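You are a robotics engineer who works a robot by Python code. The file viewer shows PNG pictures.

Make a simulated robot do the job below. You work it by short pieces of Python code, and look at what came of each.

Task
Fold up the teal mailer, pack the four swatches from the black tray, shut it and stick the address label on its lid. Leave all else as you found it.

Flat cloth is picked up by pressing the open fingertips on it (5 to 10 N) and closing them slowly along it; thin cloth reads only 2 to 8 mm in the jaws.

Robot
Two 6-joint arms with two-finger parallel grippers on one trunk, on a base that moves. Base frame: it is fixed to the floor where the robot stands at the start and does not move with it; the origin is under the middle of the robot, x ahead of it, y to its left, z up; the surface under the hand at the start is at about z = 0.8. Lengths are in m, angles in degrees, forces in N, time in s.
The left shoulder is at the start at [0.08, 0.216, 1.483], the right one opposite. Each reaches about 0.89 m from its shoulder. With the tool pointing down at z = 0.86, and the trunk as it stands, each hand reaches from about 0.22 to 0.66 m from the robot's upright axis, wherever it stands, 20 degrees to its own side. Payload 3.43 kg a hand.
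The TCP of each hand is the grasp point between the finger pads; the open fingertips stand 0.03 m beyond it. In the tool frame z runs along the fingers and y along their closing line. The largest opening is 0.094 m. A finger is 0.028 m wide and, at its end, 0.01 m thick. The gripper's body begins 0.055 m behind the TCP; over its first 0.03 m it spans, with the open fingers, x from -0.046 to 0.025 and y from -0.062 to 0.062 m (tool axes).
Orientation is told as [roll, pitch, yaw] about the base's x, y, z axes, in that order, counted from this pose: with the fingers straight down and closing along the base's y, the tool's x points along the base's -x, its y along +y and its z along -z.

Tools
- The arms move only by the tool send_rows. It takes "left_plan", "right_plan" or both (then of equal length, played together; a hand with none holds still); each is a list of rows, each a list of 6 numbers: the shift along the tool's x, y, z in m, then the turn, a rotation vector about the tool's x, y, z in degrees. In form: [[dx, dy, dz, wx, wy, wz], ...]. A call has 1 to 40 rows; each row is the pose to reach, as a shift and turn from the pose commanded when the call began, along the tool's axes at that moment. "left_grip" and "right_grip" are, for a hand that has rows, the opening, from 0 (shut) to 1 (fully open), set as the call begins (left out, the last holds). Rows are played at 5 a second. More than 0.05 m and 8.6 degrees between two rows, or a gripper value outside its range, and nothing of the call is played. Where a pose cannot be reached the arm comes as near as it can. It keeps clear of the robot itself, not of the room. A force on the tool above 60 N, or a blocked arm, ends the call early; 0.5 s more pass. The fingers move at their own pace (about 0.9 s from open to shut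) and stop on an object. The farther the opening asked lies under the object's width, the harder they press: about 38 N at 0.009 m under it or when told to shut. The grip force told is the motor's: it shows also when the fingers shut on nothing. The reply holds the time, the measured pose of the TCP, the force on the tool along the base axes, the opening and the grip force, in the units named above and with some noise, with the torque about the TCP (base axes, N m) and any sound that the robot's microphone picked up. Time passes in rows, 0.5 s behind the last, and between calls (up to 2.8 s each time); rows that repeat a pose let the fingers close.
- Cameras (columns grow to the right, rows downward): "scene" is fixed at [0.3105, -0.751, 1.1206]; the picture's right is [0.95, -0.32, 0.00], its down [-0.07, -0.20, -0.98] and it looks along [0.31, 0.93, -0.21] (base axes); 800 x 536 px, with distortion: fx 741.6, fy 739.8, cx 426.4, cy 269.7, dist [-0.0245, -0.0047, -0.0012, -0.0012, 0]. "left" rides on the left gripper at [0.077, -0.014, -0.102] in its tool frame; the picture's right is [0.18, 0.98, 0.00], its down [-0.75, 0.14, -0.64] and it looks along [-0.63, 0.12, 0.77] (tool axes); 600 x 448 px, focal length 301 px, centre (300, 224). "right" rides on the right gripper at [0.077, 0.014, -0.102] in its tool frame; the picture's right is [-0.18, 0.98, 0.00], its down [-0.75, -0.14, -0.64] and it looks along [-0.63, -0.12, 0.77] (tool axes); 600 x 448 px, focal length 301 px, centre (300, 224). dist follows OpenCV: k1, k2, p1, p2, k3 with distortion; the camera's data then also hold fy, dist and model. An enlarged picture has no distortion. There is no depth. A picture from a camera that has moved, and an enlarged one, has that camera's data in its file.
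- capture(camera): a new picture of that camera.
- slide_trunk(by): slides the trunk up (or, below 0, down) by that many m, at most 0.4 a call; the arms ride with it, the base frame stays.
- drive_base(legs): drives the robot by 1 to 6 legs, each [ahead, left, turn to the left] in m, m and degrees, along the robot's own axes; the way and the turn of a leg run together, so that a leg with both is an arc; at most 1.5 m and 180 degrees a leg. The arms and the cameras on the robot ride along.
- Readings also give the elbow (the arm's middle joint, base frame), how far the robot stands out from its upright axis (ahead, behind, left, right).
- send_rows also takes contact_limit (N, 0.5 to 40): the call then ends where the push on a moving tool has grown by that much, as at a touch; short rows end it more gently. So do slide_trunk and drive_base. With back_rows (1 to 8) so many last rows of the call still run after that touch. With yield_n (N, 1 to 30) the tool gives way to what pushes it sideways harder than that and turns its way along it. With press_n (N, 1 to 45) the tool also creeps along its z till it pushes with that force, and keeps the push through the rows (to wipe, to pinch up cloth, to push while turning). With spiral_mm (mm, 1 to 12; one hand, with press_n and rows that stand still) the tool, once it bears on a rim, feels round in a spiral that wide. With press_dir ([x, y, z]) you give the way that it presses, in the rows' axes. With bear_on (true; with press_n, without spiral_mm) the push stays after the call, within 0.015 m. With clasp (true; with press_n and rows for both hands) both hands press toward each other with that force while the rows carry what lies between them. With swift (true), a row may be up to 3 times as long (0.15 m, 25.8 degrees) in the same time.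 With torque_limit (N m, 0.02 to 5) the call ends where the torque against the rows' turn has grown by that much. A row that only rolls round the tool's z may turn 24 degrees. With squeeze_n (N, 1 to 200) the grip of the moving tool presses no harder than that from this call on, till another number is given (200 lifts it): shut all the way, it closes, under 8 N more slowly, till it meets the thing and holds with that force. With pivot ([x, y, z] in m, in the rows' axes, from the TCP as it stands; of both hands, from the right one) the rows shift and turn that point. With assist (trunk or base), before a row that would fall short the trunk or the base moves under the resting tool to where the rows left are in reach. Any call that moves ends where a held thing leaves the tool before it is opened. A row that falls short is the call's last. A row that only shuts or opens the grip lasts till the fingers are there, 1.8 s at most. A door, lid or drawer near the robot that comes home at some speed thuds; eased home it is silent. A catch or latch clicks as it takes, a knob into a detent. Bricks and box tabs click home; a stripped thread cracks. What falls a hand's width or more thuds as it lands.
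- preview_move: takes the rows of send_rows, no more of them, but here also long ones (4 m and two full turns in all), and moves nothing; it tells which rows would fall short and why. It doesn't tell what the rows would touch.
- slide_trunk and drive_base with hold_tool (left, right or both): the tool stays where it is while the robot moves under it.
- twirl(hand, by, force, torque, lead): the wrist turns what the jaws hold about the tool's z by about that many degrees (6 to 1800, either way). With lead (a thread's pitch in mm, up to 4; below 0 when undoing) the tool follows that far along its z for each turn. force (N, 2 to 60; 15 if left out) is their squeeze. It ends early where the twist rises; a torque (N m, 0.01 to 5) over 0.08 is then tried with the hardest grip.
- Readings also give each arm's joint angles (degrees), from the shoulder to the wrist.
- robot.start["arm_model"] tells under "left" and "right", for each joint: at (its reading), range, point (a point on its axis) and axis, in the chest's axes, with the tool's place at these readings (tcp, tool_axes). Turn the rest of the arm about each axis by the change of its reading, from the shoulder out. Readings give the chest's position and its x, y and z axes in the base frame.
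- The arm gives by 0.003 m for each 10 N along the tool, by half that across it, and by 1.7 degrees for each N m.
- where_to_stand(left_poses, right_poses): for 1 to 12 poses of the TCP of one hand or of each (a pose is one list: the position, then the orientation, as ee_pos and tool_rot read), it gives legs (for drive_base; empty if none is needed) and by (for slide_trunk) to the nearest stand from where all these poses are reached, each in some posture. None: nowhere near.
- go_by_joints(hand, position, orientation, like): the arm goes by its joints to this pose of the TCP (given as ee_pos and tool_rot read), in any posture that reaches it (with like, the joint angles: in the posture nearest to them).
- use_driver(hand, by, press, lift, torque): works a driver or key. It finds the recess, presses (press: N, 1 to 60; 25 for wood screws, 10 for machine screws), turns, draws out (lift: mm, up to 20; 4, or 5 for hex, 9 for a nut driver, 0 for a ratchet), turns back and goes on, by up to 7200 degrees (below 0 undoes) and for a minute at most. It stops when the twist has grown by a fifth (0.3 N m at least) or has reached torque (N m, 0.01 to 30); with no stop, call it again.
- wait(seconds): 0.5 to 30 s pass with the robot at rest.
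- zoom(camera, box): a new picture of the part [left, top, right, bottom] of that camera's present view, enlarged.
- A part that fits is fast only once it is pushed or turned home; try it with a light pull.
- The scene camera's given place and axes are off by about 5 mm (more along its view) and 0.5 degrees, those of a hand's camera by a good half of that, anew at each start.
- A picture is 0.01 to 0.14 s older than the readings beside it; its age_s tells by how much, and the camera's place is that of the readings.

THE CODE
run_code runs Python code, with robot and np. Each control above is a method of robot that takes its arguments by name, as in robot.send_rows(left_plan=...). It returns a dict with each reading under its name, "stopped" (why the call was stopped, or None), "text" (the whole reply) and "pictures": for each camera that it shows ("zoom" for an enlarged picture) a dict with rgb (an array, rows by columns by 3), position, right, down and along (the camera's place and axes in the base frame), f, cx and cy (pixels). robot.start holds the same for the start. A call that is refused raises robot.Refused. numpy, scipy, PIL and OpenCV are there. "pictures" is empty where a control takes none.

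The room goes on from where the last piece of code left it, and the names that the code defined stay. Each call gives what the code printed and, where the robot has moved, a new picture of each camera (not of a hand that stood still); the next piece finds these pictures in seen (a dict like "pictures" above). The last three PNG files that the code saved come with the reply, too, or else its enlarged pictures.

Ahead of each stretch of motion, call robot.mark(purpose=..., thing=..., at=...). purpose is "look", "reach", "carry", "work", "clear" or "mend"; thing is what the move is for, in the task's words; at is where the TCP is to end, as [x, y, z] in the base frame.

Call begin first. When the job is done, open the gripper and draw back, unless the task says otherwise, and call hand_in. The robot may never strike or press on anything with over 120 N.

Request:
begin()

```text
The code runs in /workdir/runs/start0.
time_s: 0.0
left_ee_pos: [0.515, 0.1559, 1.0357]
left_tool_rot: [-0.1, 0.0, 0.0]
left_force: [0.2, -0.8, 0.2]
left_wrist_torque: [-0.01, 0.02, -0.01]
left_gripper_width: 0.0938
left_grasp_force: 0.0
left_joint angles: [-7.7, 15.7, 0.0, 98.5, 0.0, -114.2, 7.7]
left_elbow: [0.2119, 0.1983, 1.1438]
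right_ee_pos: [0.4846, -0.1932, 1.0048]
right_tool_rot: [-0.1, 0.0, 0.0]
right_force: [0.1, 0.4, 0.8]
right_wrist_torque: [0.0, -0.02, 0.01]
right_gripper_width: 0.0939
right_grasp_force: 0.0
right_joint angles: [-3.2, 9.3, 0.0, 101.8, 0.0, -111.1, 3.2]
right_elbow: [0.1758, -0.2113, 1.1291]
trunk travel left (down, up): [-0.814, 0.026]
robot x, y, heading: [0.0027, -0.0009, -0.2]
stands out: [0.561, 0.332, 0.304, 0.305]
chest position: [0.0007, 0.0002, 1.4824]
chest axes: [[1.0, 0.0, -0.0002], [0.0, 1.0, 0.0], [0.0002, 0.0, 1.0]]
at 0 s; pictures: scene, right, left
```

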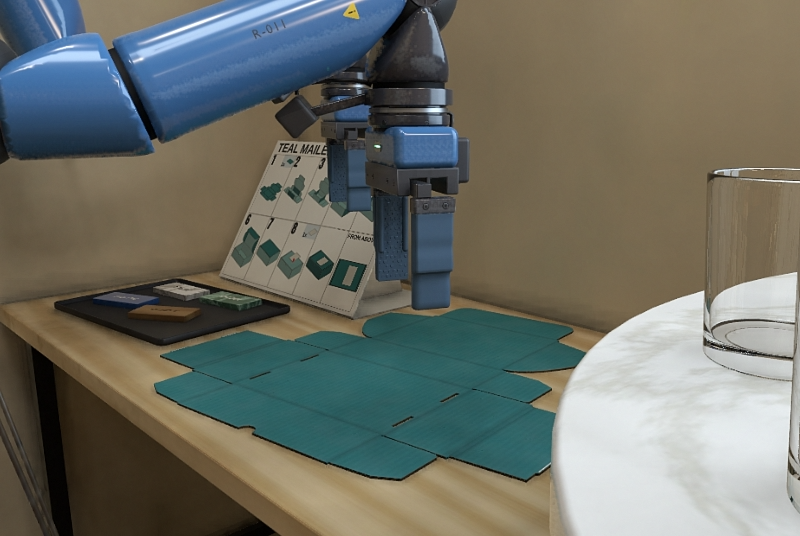

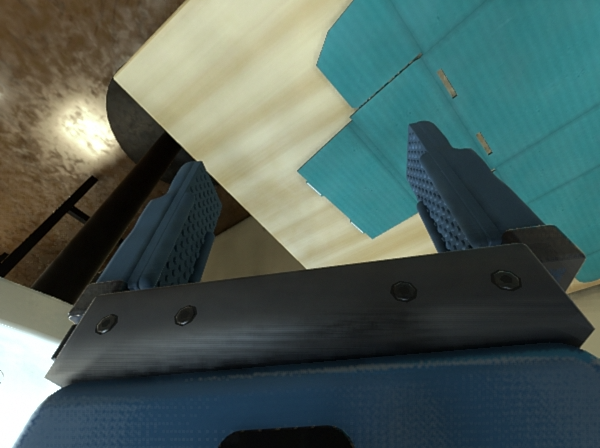

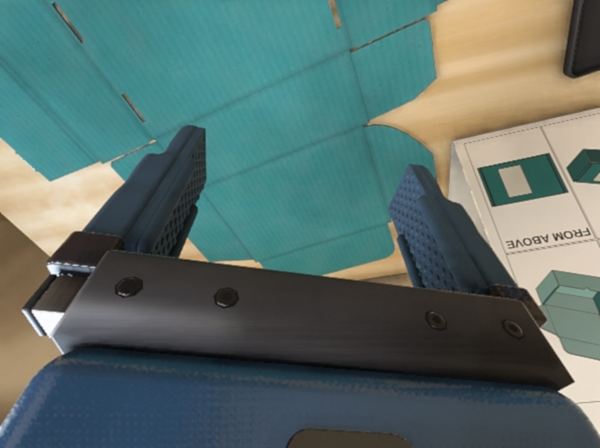

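```python
import os
from PIL import Image
print(robot.start.keys())
for k,v in robot.start['pictures'].items():
    print(k,{a:(b if a!='rgb' else b.shape) for a,b in v.items()})
print(robot.start['arm_model'])
r=robot.zoom(camera='scene',box=[210,130,410,330])
Image.fromarray(r['pictures']['zoom']['rgb']).save('z1.png')
print(r['text'])
r=robot.zoom(camera='scene',box=[40,240,310,360])
Image.fromarray(r['pictures']['zoom']['rgb']).save('z2.png')
r=robot.zoom(camera='scene',box=[140,290,600,500])
Image.fromarray(r['pictures']['zoom']['rgb']).save('z3.png')
```

```text
dict_keys(['stopped', 'text', 'time_s', 'left_ee_pos', 'left_tool_rot', 'left_force', 'left_wrist_torque', 'left_gripper_width', 'left_grasp_force', 'left_joint angles', 'left_elbow', 'right_ee_pos', 'right_tool_rot', 'right_force', 'right_wrist_torque', 'right_gripper_width', 'right_grasp_force', 'right_joint angles', 'right_elbow', 'trunk travel left (down, up)', 'robot x, y, heading', 'stands out', 'chest position', 'chest axes', 'pictures', 'arm_model'])
scene {'position': array([ 0.3105, -0.751 ,  1.1206]), 'right': array([ 0.9473, -0.3204,  0.    ]), 'down': array([-0.0687, -0.203 , -0.9768]), 'along': array([ 0.313 ,  0.9253, -0.2143]), 'f': 741.6, 'cx': 426.4, 'cy': 269.7, 'fy': 739.8, 'dist': array([-0.0245, -0.0047, -0.0012, -0.0012,  0.    ]), 'model': 'radial', 'age_s': 0.095, 'rgb': (536, 800, 3)}
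right {'position': array([ 0.4073, -0.1773,  1.108 ]), 'right': array([1.836e-01, 9.830e-01, 2.000e-04]), 'down': array([ 0.7536, -0.1409,  0.6421]), 'along': array([ 0.6312, -0.1177, -0.7666]), 'f': 301.0, 'cx': 300.0, 'cy': 224.0, 'age_s': 0.043, 'rgb': (448, 600, 3)}
left {'position': array([0.4376, 0.1411, 1.1372]), 'right': array([-1.844e-01,  9.829e-01,  1.000e-04]), 'down': array([0.7529, 0.1412, 0.6428]), 'along': array([ 0.6318,  0.1186, -0.766 ]), 'f': 301.0, 'cx': 300.0, 'cy': 224.0, 'age_s': 0.024, 'rgb': (448, 600, 3)}
{'left': {'at': [-7.7, 15.67, 0.0, 98.51, 0.0, -114.18, 7.7], 'range': [[-107.0, 107.0], [-66.0, 124.0], [0.0, 0.0], [2.0, 147.0], [-164.0, 164.0], [-115.0, 115.0], [-172.0, 172.0]], 'point': [[0.0796, 0.2156, 0.1021], [0.0797, 0.2156, 0.0002], [0.1088, 0.2117, -0.1045], [0.2121, 0.1978, -0.3387], [0.319, 0.1833, -0.3308], [0.5142, 0.1569, -0.2423], [0.5142, 0.1569, -0.3123]], 'axis': [[-0.0002, 0.0, 1.0], [-0.134, -0.991, 0.0], [0.0, 0.0, 0.0], [-0.134, -0.991, 0.0], [-0.9039, 0.1222, -0.4098], [-0.1339, -0.991, -0.0001], [-0.0003, 0.0, 1.0]], 'slides': [False, False, False, False, False, False, False], 'tcp': [0.5142, 0.1569, -0.4473], 'tool_axes': [[-1.0, -0.0001, -0.0003], [-0.0001, 1.0, 0.0], [0.0003, 0.0, -1.0]]}, 'right': {'at': [-3.18, 9.31, 0.0, 101.78, 0.0, -111.08, 3.18], 'range': [[-107.0, 107.0], [-66.0, 124.0], [0.0, 0.0], [2.0, 147.0], [-164.0, 164.0], [-115.0, 115.0], [-172.0, 172.0]], 'point': [[0.0796, -0.2156, 0.1021], [0.0797, -0.2156, 0.0002], [0.0972, -0.2146, -0.1071], [0.1747, -0.2103, -0.3514], [0.2827, -0.2043, -0.3494], [0.4838, -0.1932, -0.2717], [0.4839, -0.1932, -0.3417]], 'axis': [[0.0002, 0.0, -1.0], [0.0555, -0.9985, 0.0], [0.0, 0.0, 0.0], [0.0555, -0.9985, 0.0], [0.9315, 0.0517, 0.36], [0.0554, -0.9985, 0.0001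], [0.0003, -0.0001, -1.0]], 'slides': [False, False, False, False, False, False, False], 'tcp': [0.4839, -0.1932, -0.4767], 'tool_axes': [[-1.0, 0.0, -0.0003], [0.0, 1.0, -0.0001], [0.0003, -0.0001, -1.0]]}}
2.68 times; it has an f, cx and cy of its own
at 0 s; pictures: z1.png, z2.png, z3.png
```

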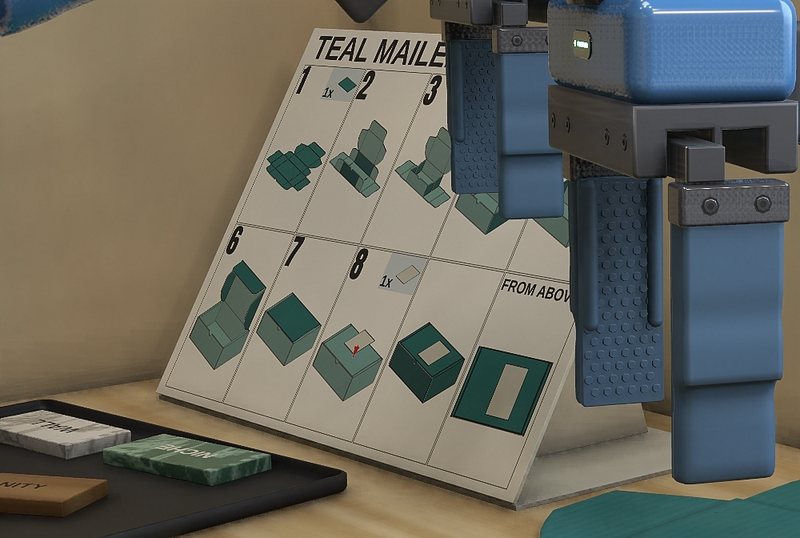

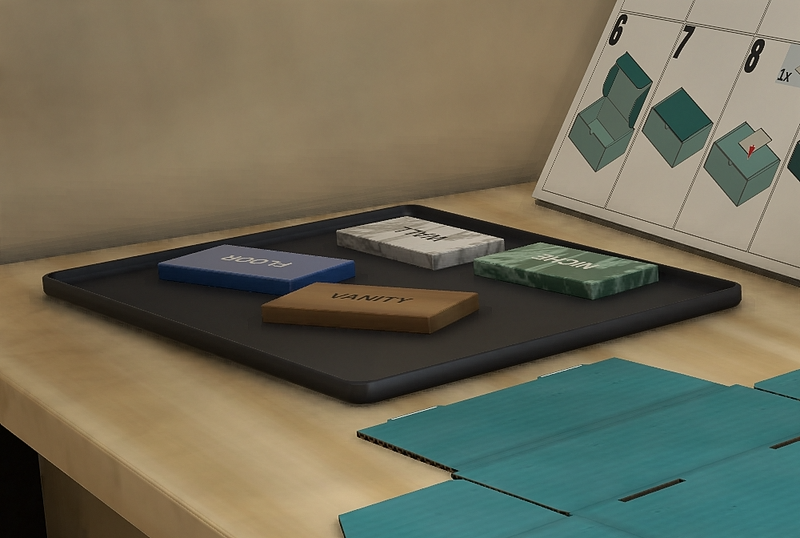

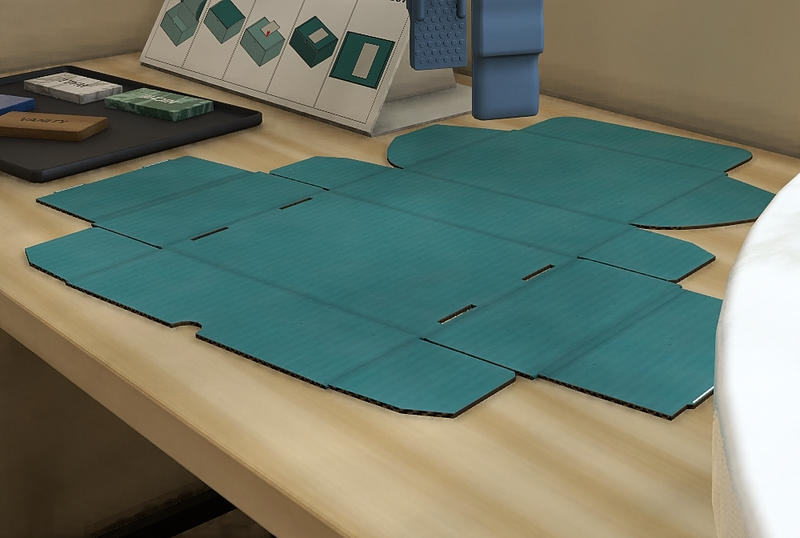

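```python
def zm(cam,box,name):
    r=robot.zoom(camera=cam,box=box)
    p=r['pictures']['zoom']
    Image.fromarray(p['rgb']).save(name)
    return p
p=zm('scene',[245,150,345,220],'z1.png')
p=zm('scene',[220,215,320,290],'z2.png')
p=zm('left',[440,110,600,380],'z3.png')
```

```text
at 0 s; pictures: z1.png, z2.png, z3.png
```

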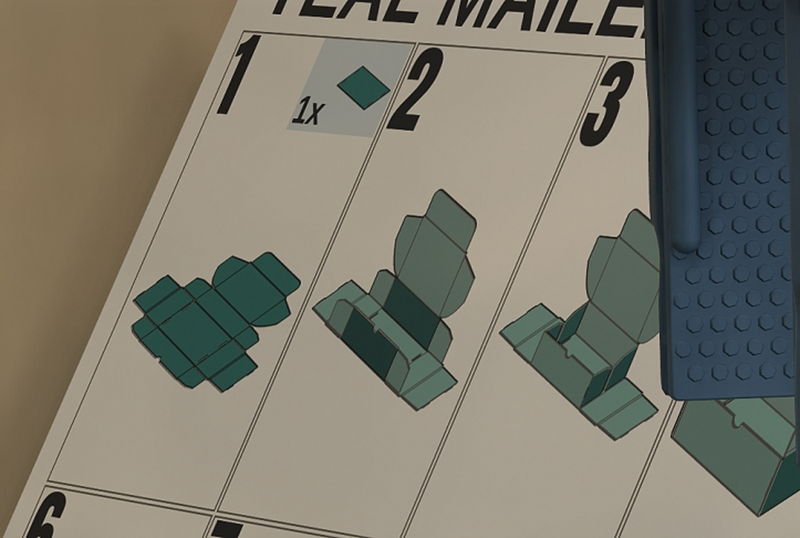

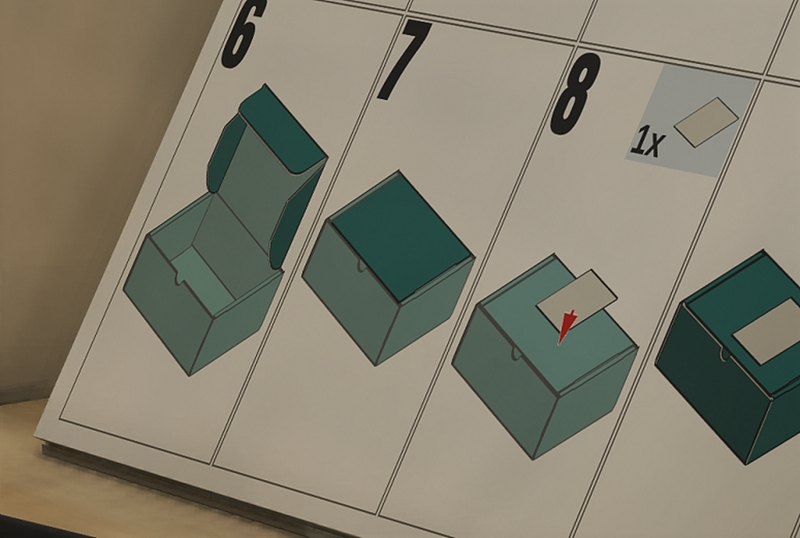

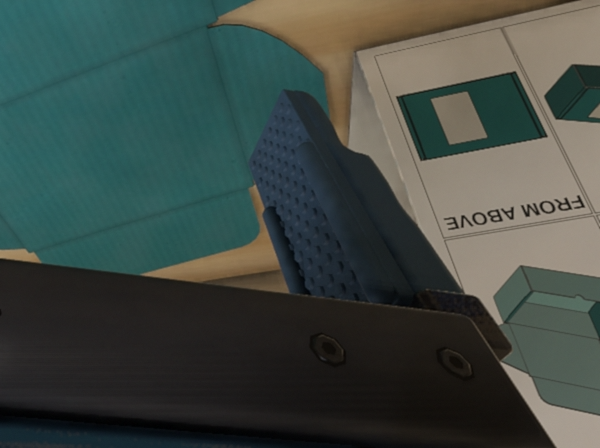

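```python
import cv2
def proj(p,P):
    P=np.atleast_2d(np.asarray(P,float))
    d=P-p['position']
    R=np.array([p['right'],p['down'],p['along']])
    c=d@R.T
    x=c[:,0]/c[:,2]; y=c[:,1]/c[:,2]
    if 'dist' in p and p.get('dist') is not None:
        k1,k2,p1,p2,k3=p['dist']
        r2=x*x+y*y
        rad=1+k1*r2+k2*r2**2+k3*r2**3
        x,y=x*rad+2*p1*x*y+p2*(r2+2*x*x), y*rad+p1*(r2+2*y*y)+2*p2*x*y
    u=p['cx']+p['f']*x; v=p['cy']+p.get('fy',p['f'])*y
    bad=c[:,2]<=0
    u[bad]=-1e5; v[bad]=-1e5
    return np.stack([u,v],1)
def ray(p,uv):
    u,v=uv
    x=(u-p['cx'])/p['f']; y=(v-p['cy'])/p.get('fy',p['f'])
    if 'dist' in p and p.get('dist') is not None:
        K=np.eye(3)
        x,y=cv2.undistortPoints(np.array([[[x,y]]],float),K,np.array(p['dist']))[0,0]
    d=x*np.array(p['right'])+y*np.array(p['down'])+np.array(p['along'])
    return np.array(p['position']),d/np.linalg.norm(d)
def onz(p,uv,z):
    o,d=ray(p,uv); return o+d*(z-o[2])/d[2]
def tri(obs):
    A=np.zeros((3,3));b=np.zeros(3)
    rs=[ray(p,uv) for p,uv in obs]
    for o,d in rs:
        M=np.eye(3)-np.outer(d,d);A+=M;b+=M@o
    X=np.linalg.solve(A,b)
    return X,[np.linalg.norm(np.cross(X-o,d)) for o,d in rs]
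def ortho(p,z,xr,yr,s=0.001):
    xs=np.arange(xr[1],xr[0],-s); ys=np.arange(yr[1],yr[0],-s)
    Y,X=np.meshgrid(ys,xs)
    uv=proj(p,np.stack([X.ravel(),Y.ravel(),np.full(X.size,z)],1)).astype(np.float32)
    im=cv2.remap(p['rgb'],uv[:,0].reshape(X.shape),uv[:,1].reshape(X.shape),cv2.INTER_CUBIC)
    return im
def grid(im,xr,yr,s=0.001,step=0.05):
    im=im.copy()
    for x in np.arange(np.ceil(xr[0]/step)*step,xr[1],step):
        r=int(round((xr[1]-x)/s)); cv2.line(im,(0,r),(12,r),(255,255,0),1); cv2.putText(im,'%.2f'%x,(14,r+4),0,0.4,(255,255,0),1)
        for y in np.arange(np.ceil(yr[0]/step)*step,yr[1],step):
            c=int(round((yr[1]-y)/s)); cv2.drawMarker(im,(c,r),(255,0,0),cv2.MARKER_CROSS,5,1)
    for y in np.arange(np.ceil(yr[0]/step)*step,yr[1],step):
        c=int(round((yr[1]-y)/s)); cv2.putText(im,'%.2f'%y,(c-15,12),0,0.35,(255,255,0),1)
    return im
P0=robot.start['pictures']
xr=(0.15,0.95);yr=(-0.45,0.65)
for k in P0:
    Image.fromarray(grid(ortho(P0[k],0.8,xr,yr),xr,yr)).save('o_%s.png'%k)
```

```text
at 0 s; pictures: o_scene.png, o_right.png, o_left.png
```

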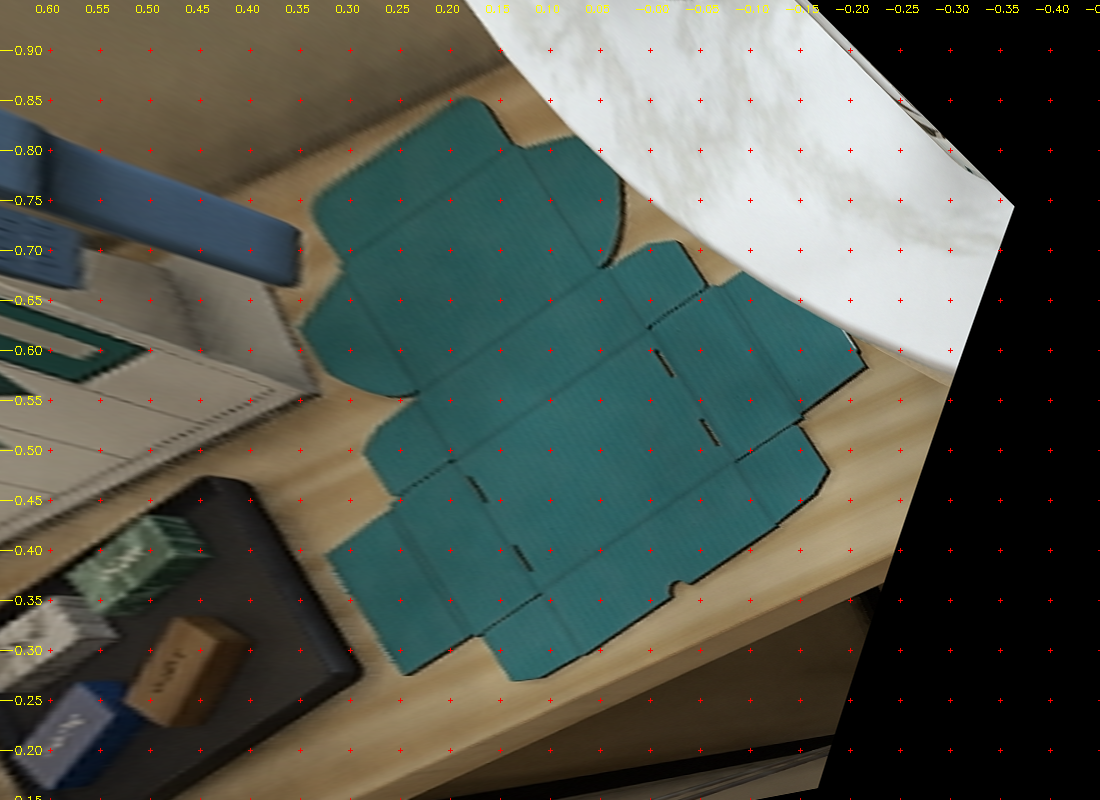

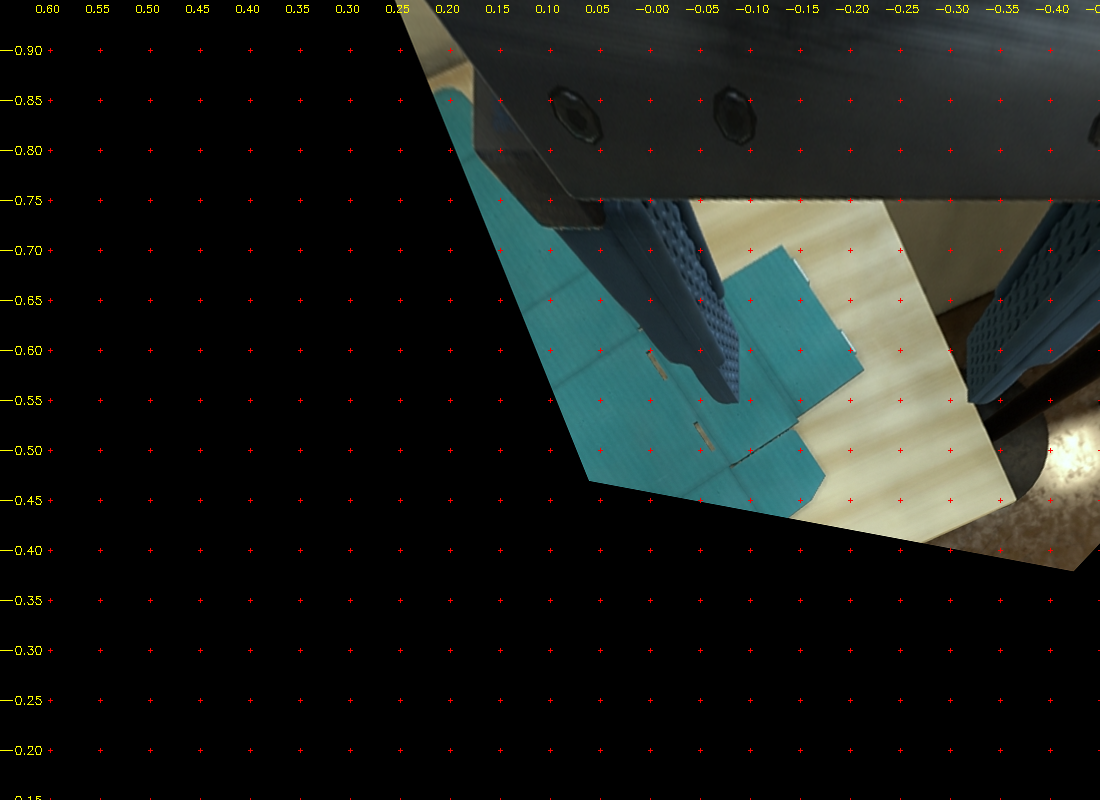

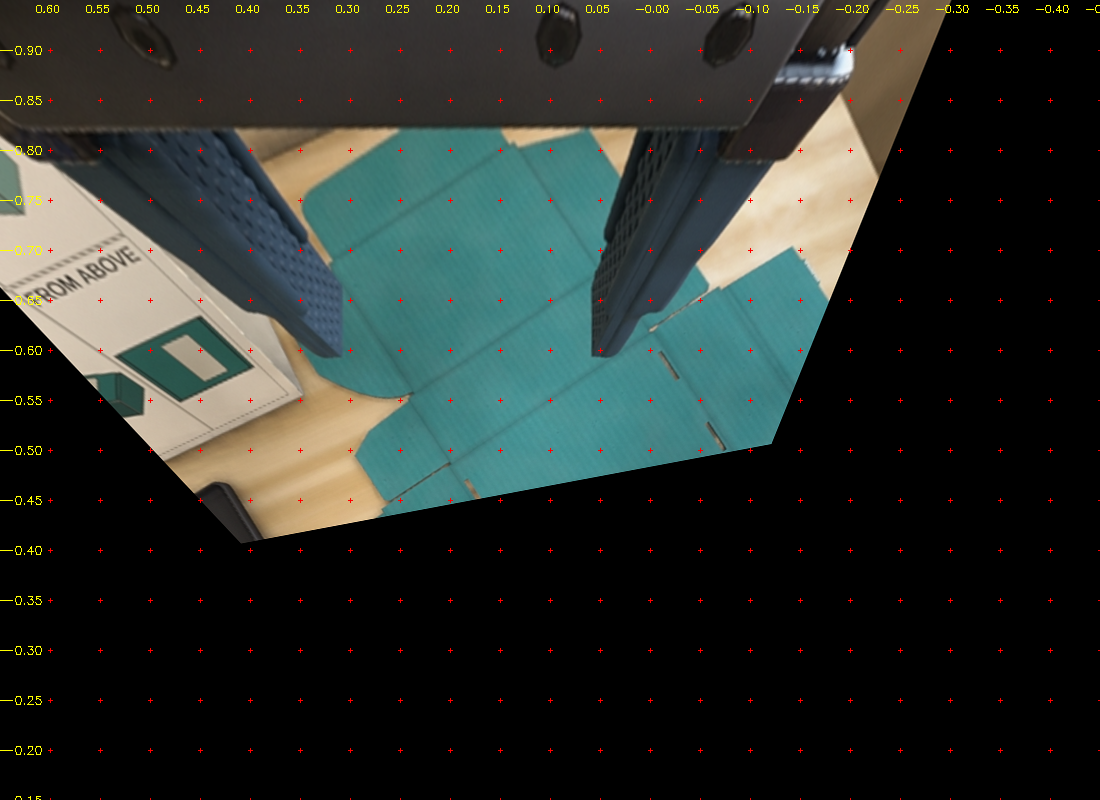

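```python
p=zm('scene',[520,160,800,536],'z1.png')
p=zm('scene',[0,230,260,420],'z2.png')
p=zm('scene',[330,240,630,400],'z3.png')
```

```text
at 0 s; pictures: z1.png, z2.png, z3.png
```

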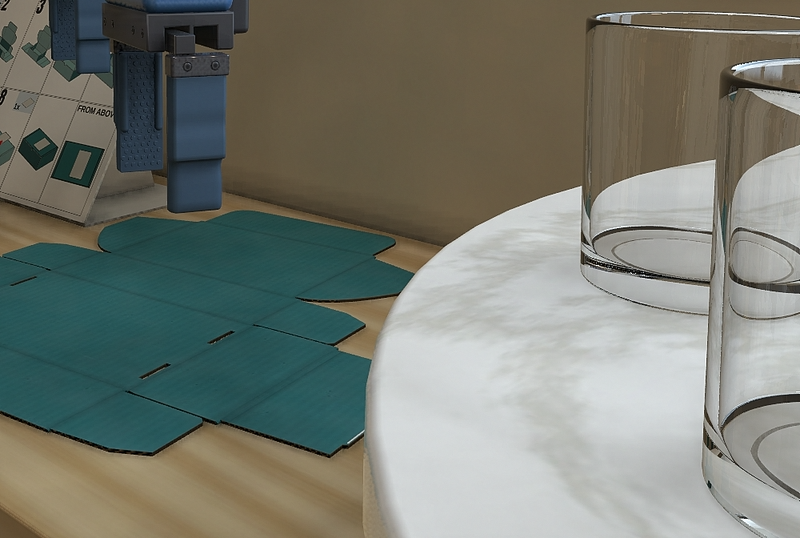

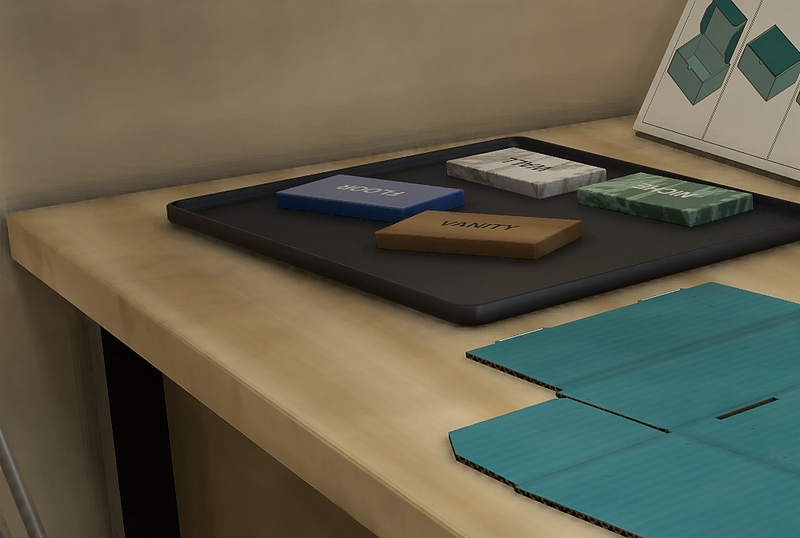

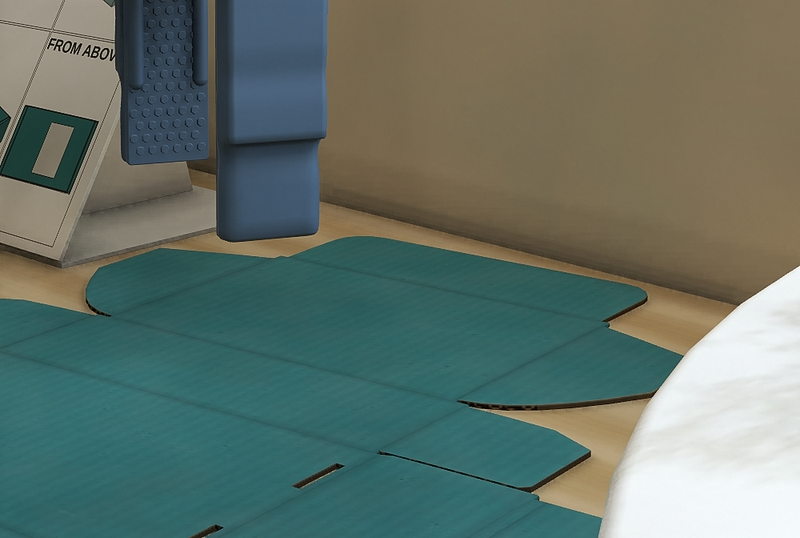

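```python
pa=zm('scene',[320,410,454,500],'z1.png')
pb=zm('scene',[430,400,564,490],'z2.png')
pc=zm('scene',[140,330,274,420],'z3.png')
```

```text
at 0 s; pictures: z1.png, z2.png, z3.png
```

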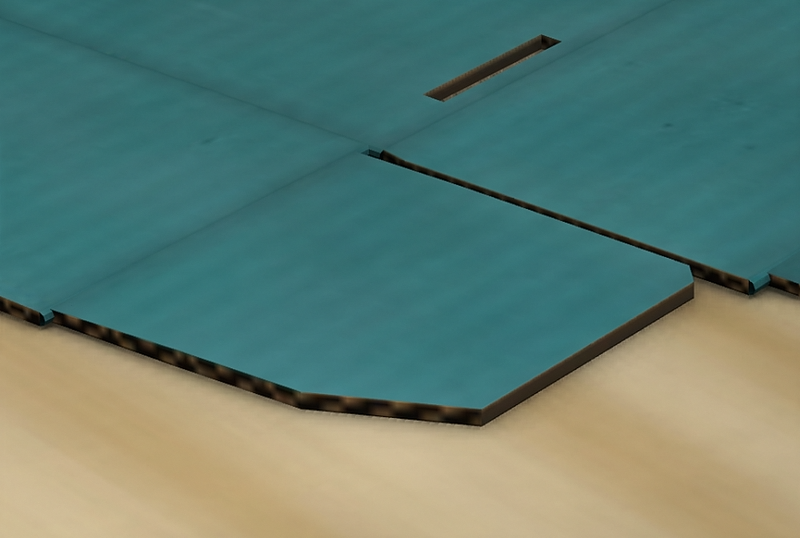

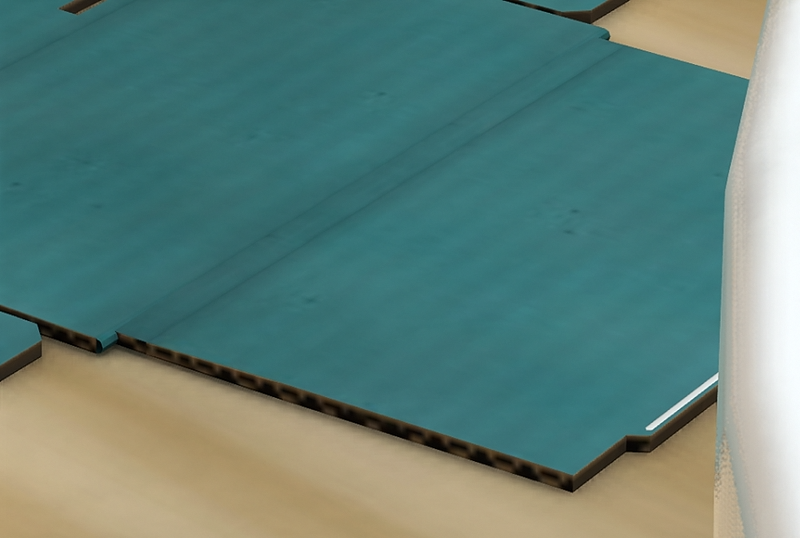

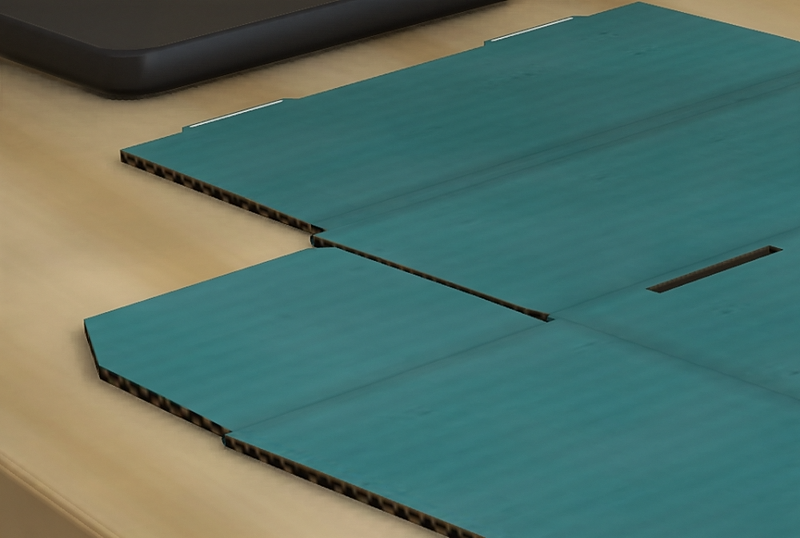

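```python
pd_=zm('right',[280,100,440,250],'z1.png')
pe=zm('right',[300,0,500,150],'z2.png')
pf=zm('left',[300,0,500,150],'z3.png')
```

```text
at 0 s; pictures: z1.png, z2.png, z3.png
```

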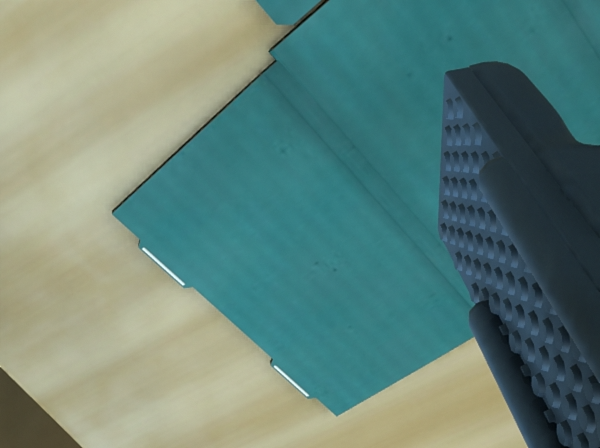

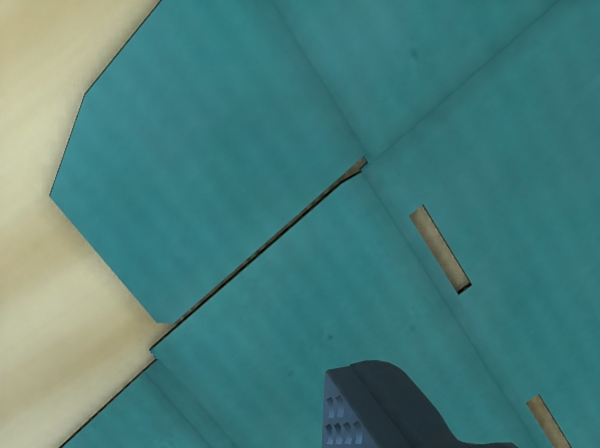

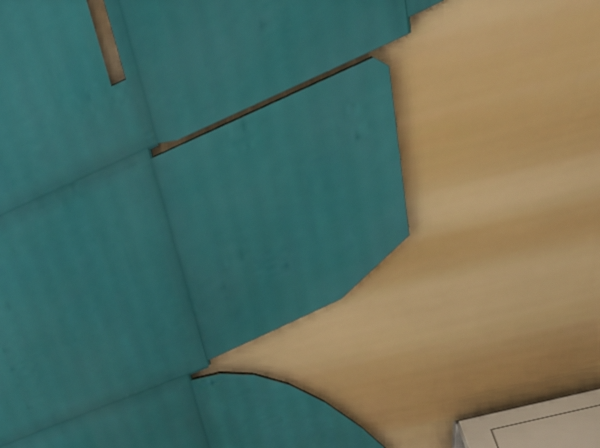

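```python
np.set_printoptions(precision=4,suppress=True,linewidth=150)
T={
'ear corner':[(pa,(482,409)),(pe,(50,195))],
'ear cham':[(pa,(302,393)),(pe,(85,94))],
'ear c2':[(pa,(694,281)),(pe,(157,322))],
'slit end':[(pa,(363,152)),(pe,(363,157))],
'slot a':[(pa,(425,95)),(pe,(423,205))],
'slot b':[(pa,(442,100)),(pe,(410,214))],
'slot c':[(pa,(561,42)),(pe,(459,294))],
'slot d':[(pa,(543,35)),(pe,(471,286))],
'inner front':[(pb,(573,474)),(pd_,(113,212))],
'outer end':[(pb,(103,339)),(pd_,(270,51))],
'tab':[(pb,(649,430)),(pd_,(143,248))],
}
for k,o in T.items():
    X,e=tri(o);print(k,X,np.array(e))
pg=zm('left',[0,0,200,150],'z1.png')
ph=zm('left',[0,80,200,230],'z2.png')
pi_=zm('left',[180,150,420,330],'z3.png')
```

```text
ear corner [ 0.4785 -0.175   0.7985] [0.0029 0.0029]
ear cham [ 0.4542 -0.161   0.7984] [0.0032 0.0032]
ear c2 [ 0.5235 -0.1449  0.7976] [0.0022 0.0022]
slit end [ 0.4862 -0.079   0.7963] [0.003 0.003]
slot a [ 0.5033 -0.0591  0.7957] [0.0026 0.0026]
slot b [ 0.5052 -0.0631  0.7961] [0.0026 0.0026]
slot c [ 0.5338 -0.0437  0.7949] [0.0022 0.0022]
slot d [ 0.5316 -0.0402  0.7952] [0.002 0.002]
inner front [ 0.584  -0.2133  0.7986] [0.0017 0.0017]
outer end [ 0.5328 -0.1478  0.7975] [0.0023 0.0023]
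tab [ 0.6017 -0.2044  0.7986] [0.0011 0.0011]
at 0 s; pictures: z1.png, z2.png, z3.png
```

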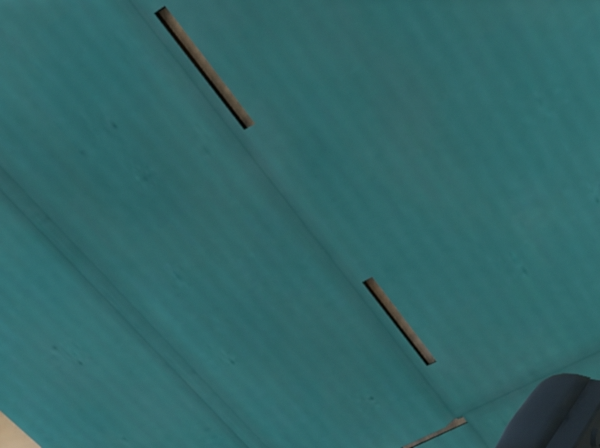

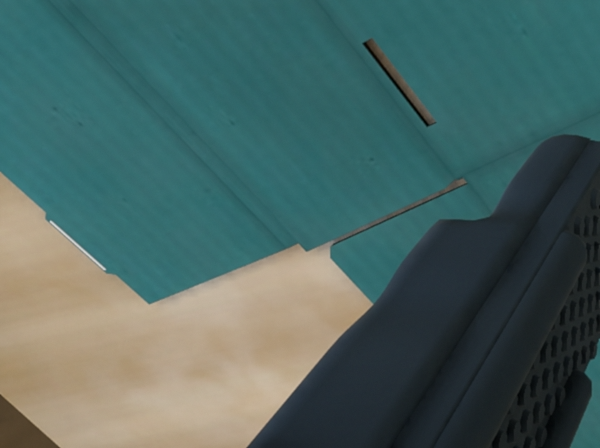

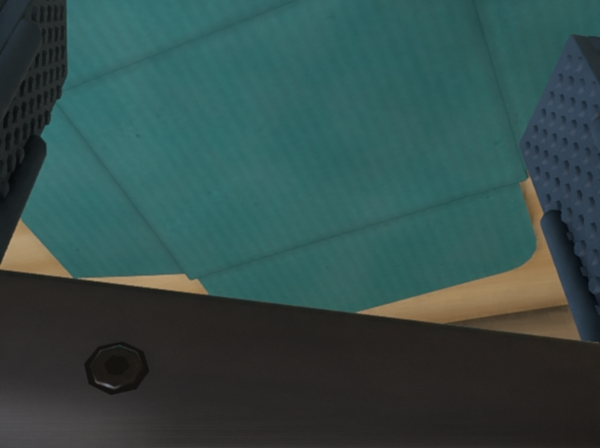

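```python
def tiles(cam,n=3,box=None):
    W,H=(800,536) if cam=='scene' else (600,448)
    b=box or [0,0,W,H]
    out=[]
    w=(b[2]-b[0])/n;h=(b[3]-b[1])/n
    for i in range(n):
        for j in range(n):
            bb=[max(0,int(b[0]+i*w-3)),max(0,int(b[1]+j*h-3)),min(W,int(b[0]+(i+1)*w+3)),min(H,int(b[1]+(j+1)*h+3))]
            out.append(robot.zoom(camera=cam,box=bb)['pictures']['zoom'])
    return out
def plane_img(ps,O,A,B,ar,br,s=0.0005):
    # image up = A, image left = B
    if isinstance(ps,dict): ps=[ps]
    a=np.arange(ar[1],ar[0],-s); b=np.arange(br[1],br[0],-s)
    Bm,Am=np.meshgrid(b,a)
    P=np.asarray(O)+Am.reshape(-1,1)*np.asarray(A)+Bm.reshape(-1,1)*np.asarray(B)
    out=np.zeros(Am.shape+(3,),np.uint8)
    for p in ps:
        uv=proj(p,P).astype(np.float32)
        h,w=p['rgb'].shape[:2]
        ok=((uv[:,0]>1)&(uv[:,0]<w-2)&(uv[:,1]>1)&(uv[:,1]<h-2)).reshape(Am.shape)
        im=cv2.remap(p['rgb'],(uv[:,0]-0.5).reshape(Am.shape),(uv[:,1]-0.5).reshape(Am.shape),cv2.INTER_LINEAR)
        out[ok]=im[ok]
    return out
TS=tiles('scene',4,[0,240,620,500]); TL=tiles('left',3,[0,0,600,300]); TR=tiles('right',3,[0,0,600,300])
a=np.radians(34);U=np.array([np.cos(a),np.sin(a),0]);V=np.array([-np.sin(a),np.cos(a),0]);Z=np.array([0,0,1.])
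C=np.array([0.4885,0.055,0.799])
ar=(-0.2,0.4);br=(-0.3,0.3)
for n,ps in (('s',TS),('l',TL),('r',TR)):
    Image.fromarray(grid(plane_img(ps,C,U,V,ar,br,0.0005),ar,br,0.0005)).save('o_%s.png'%n)
```

```text
at 0 s; pictures: o_s.png, o_l.png, o_r.png
```

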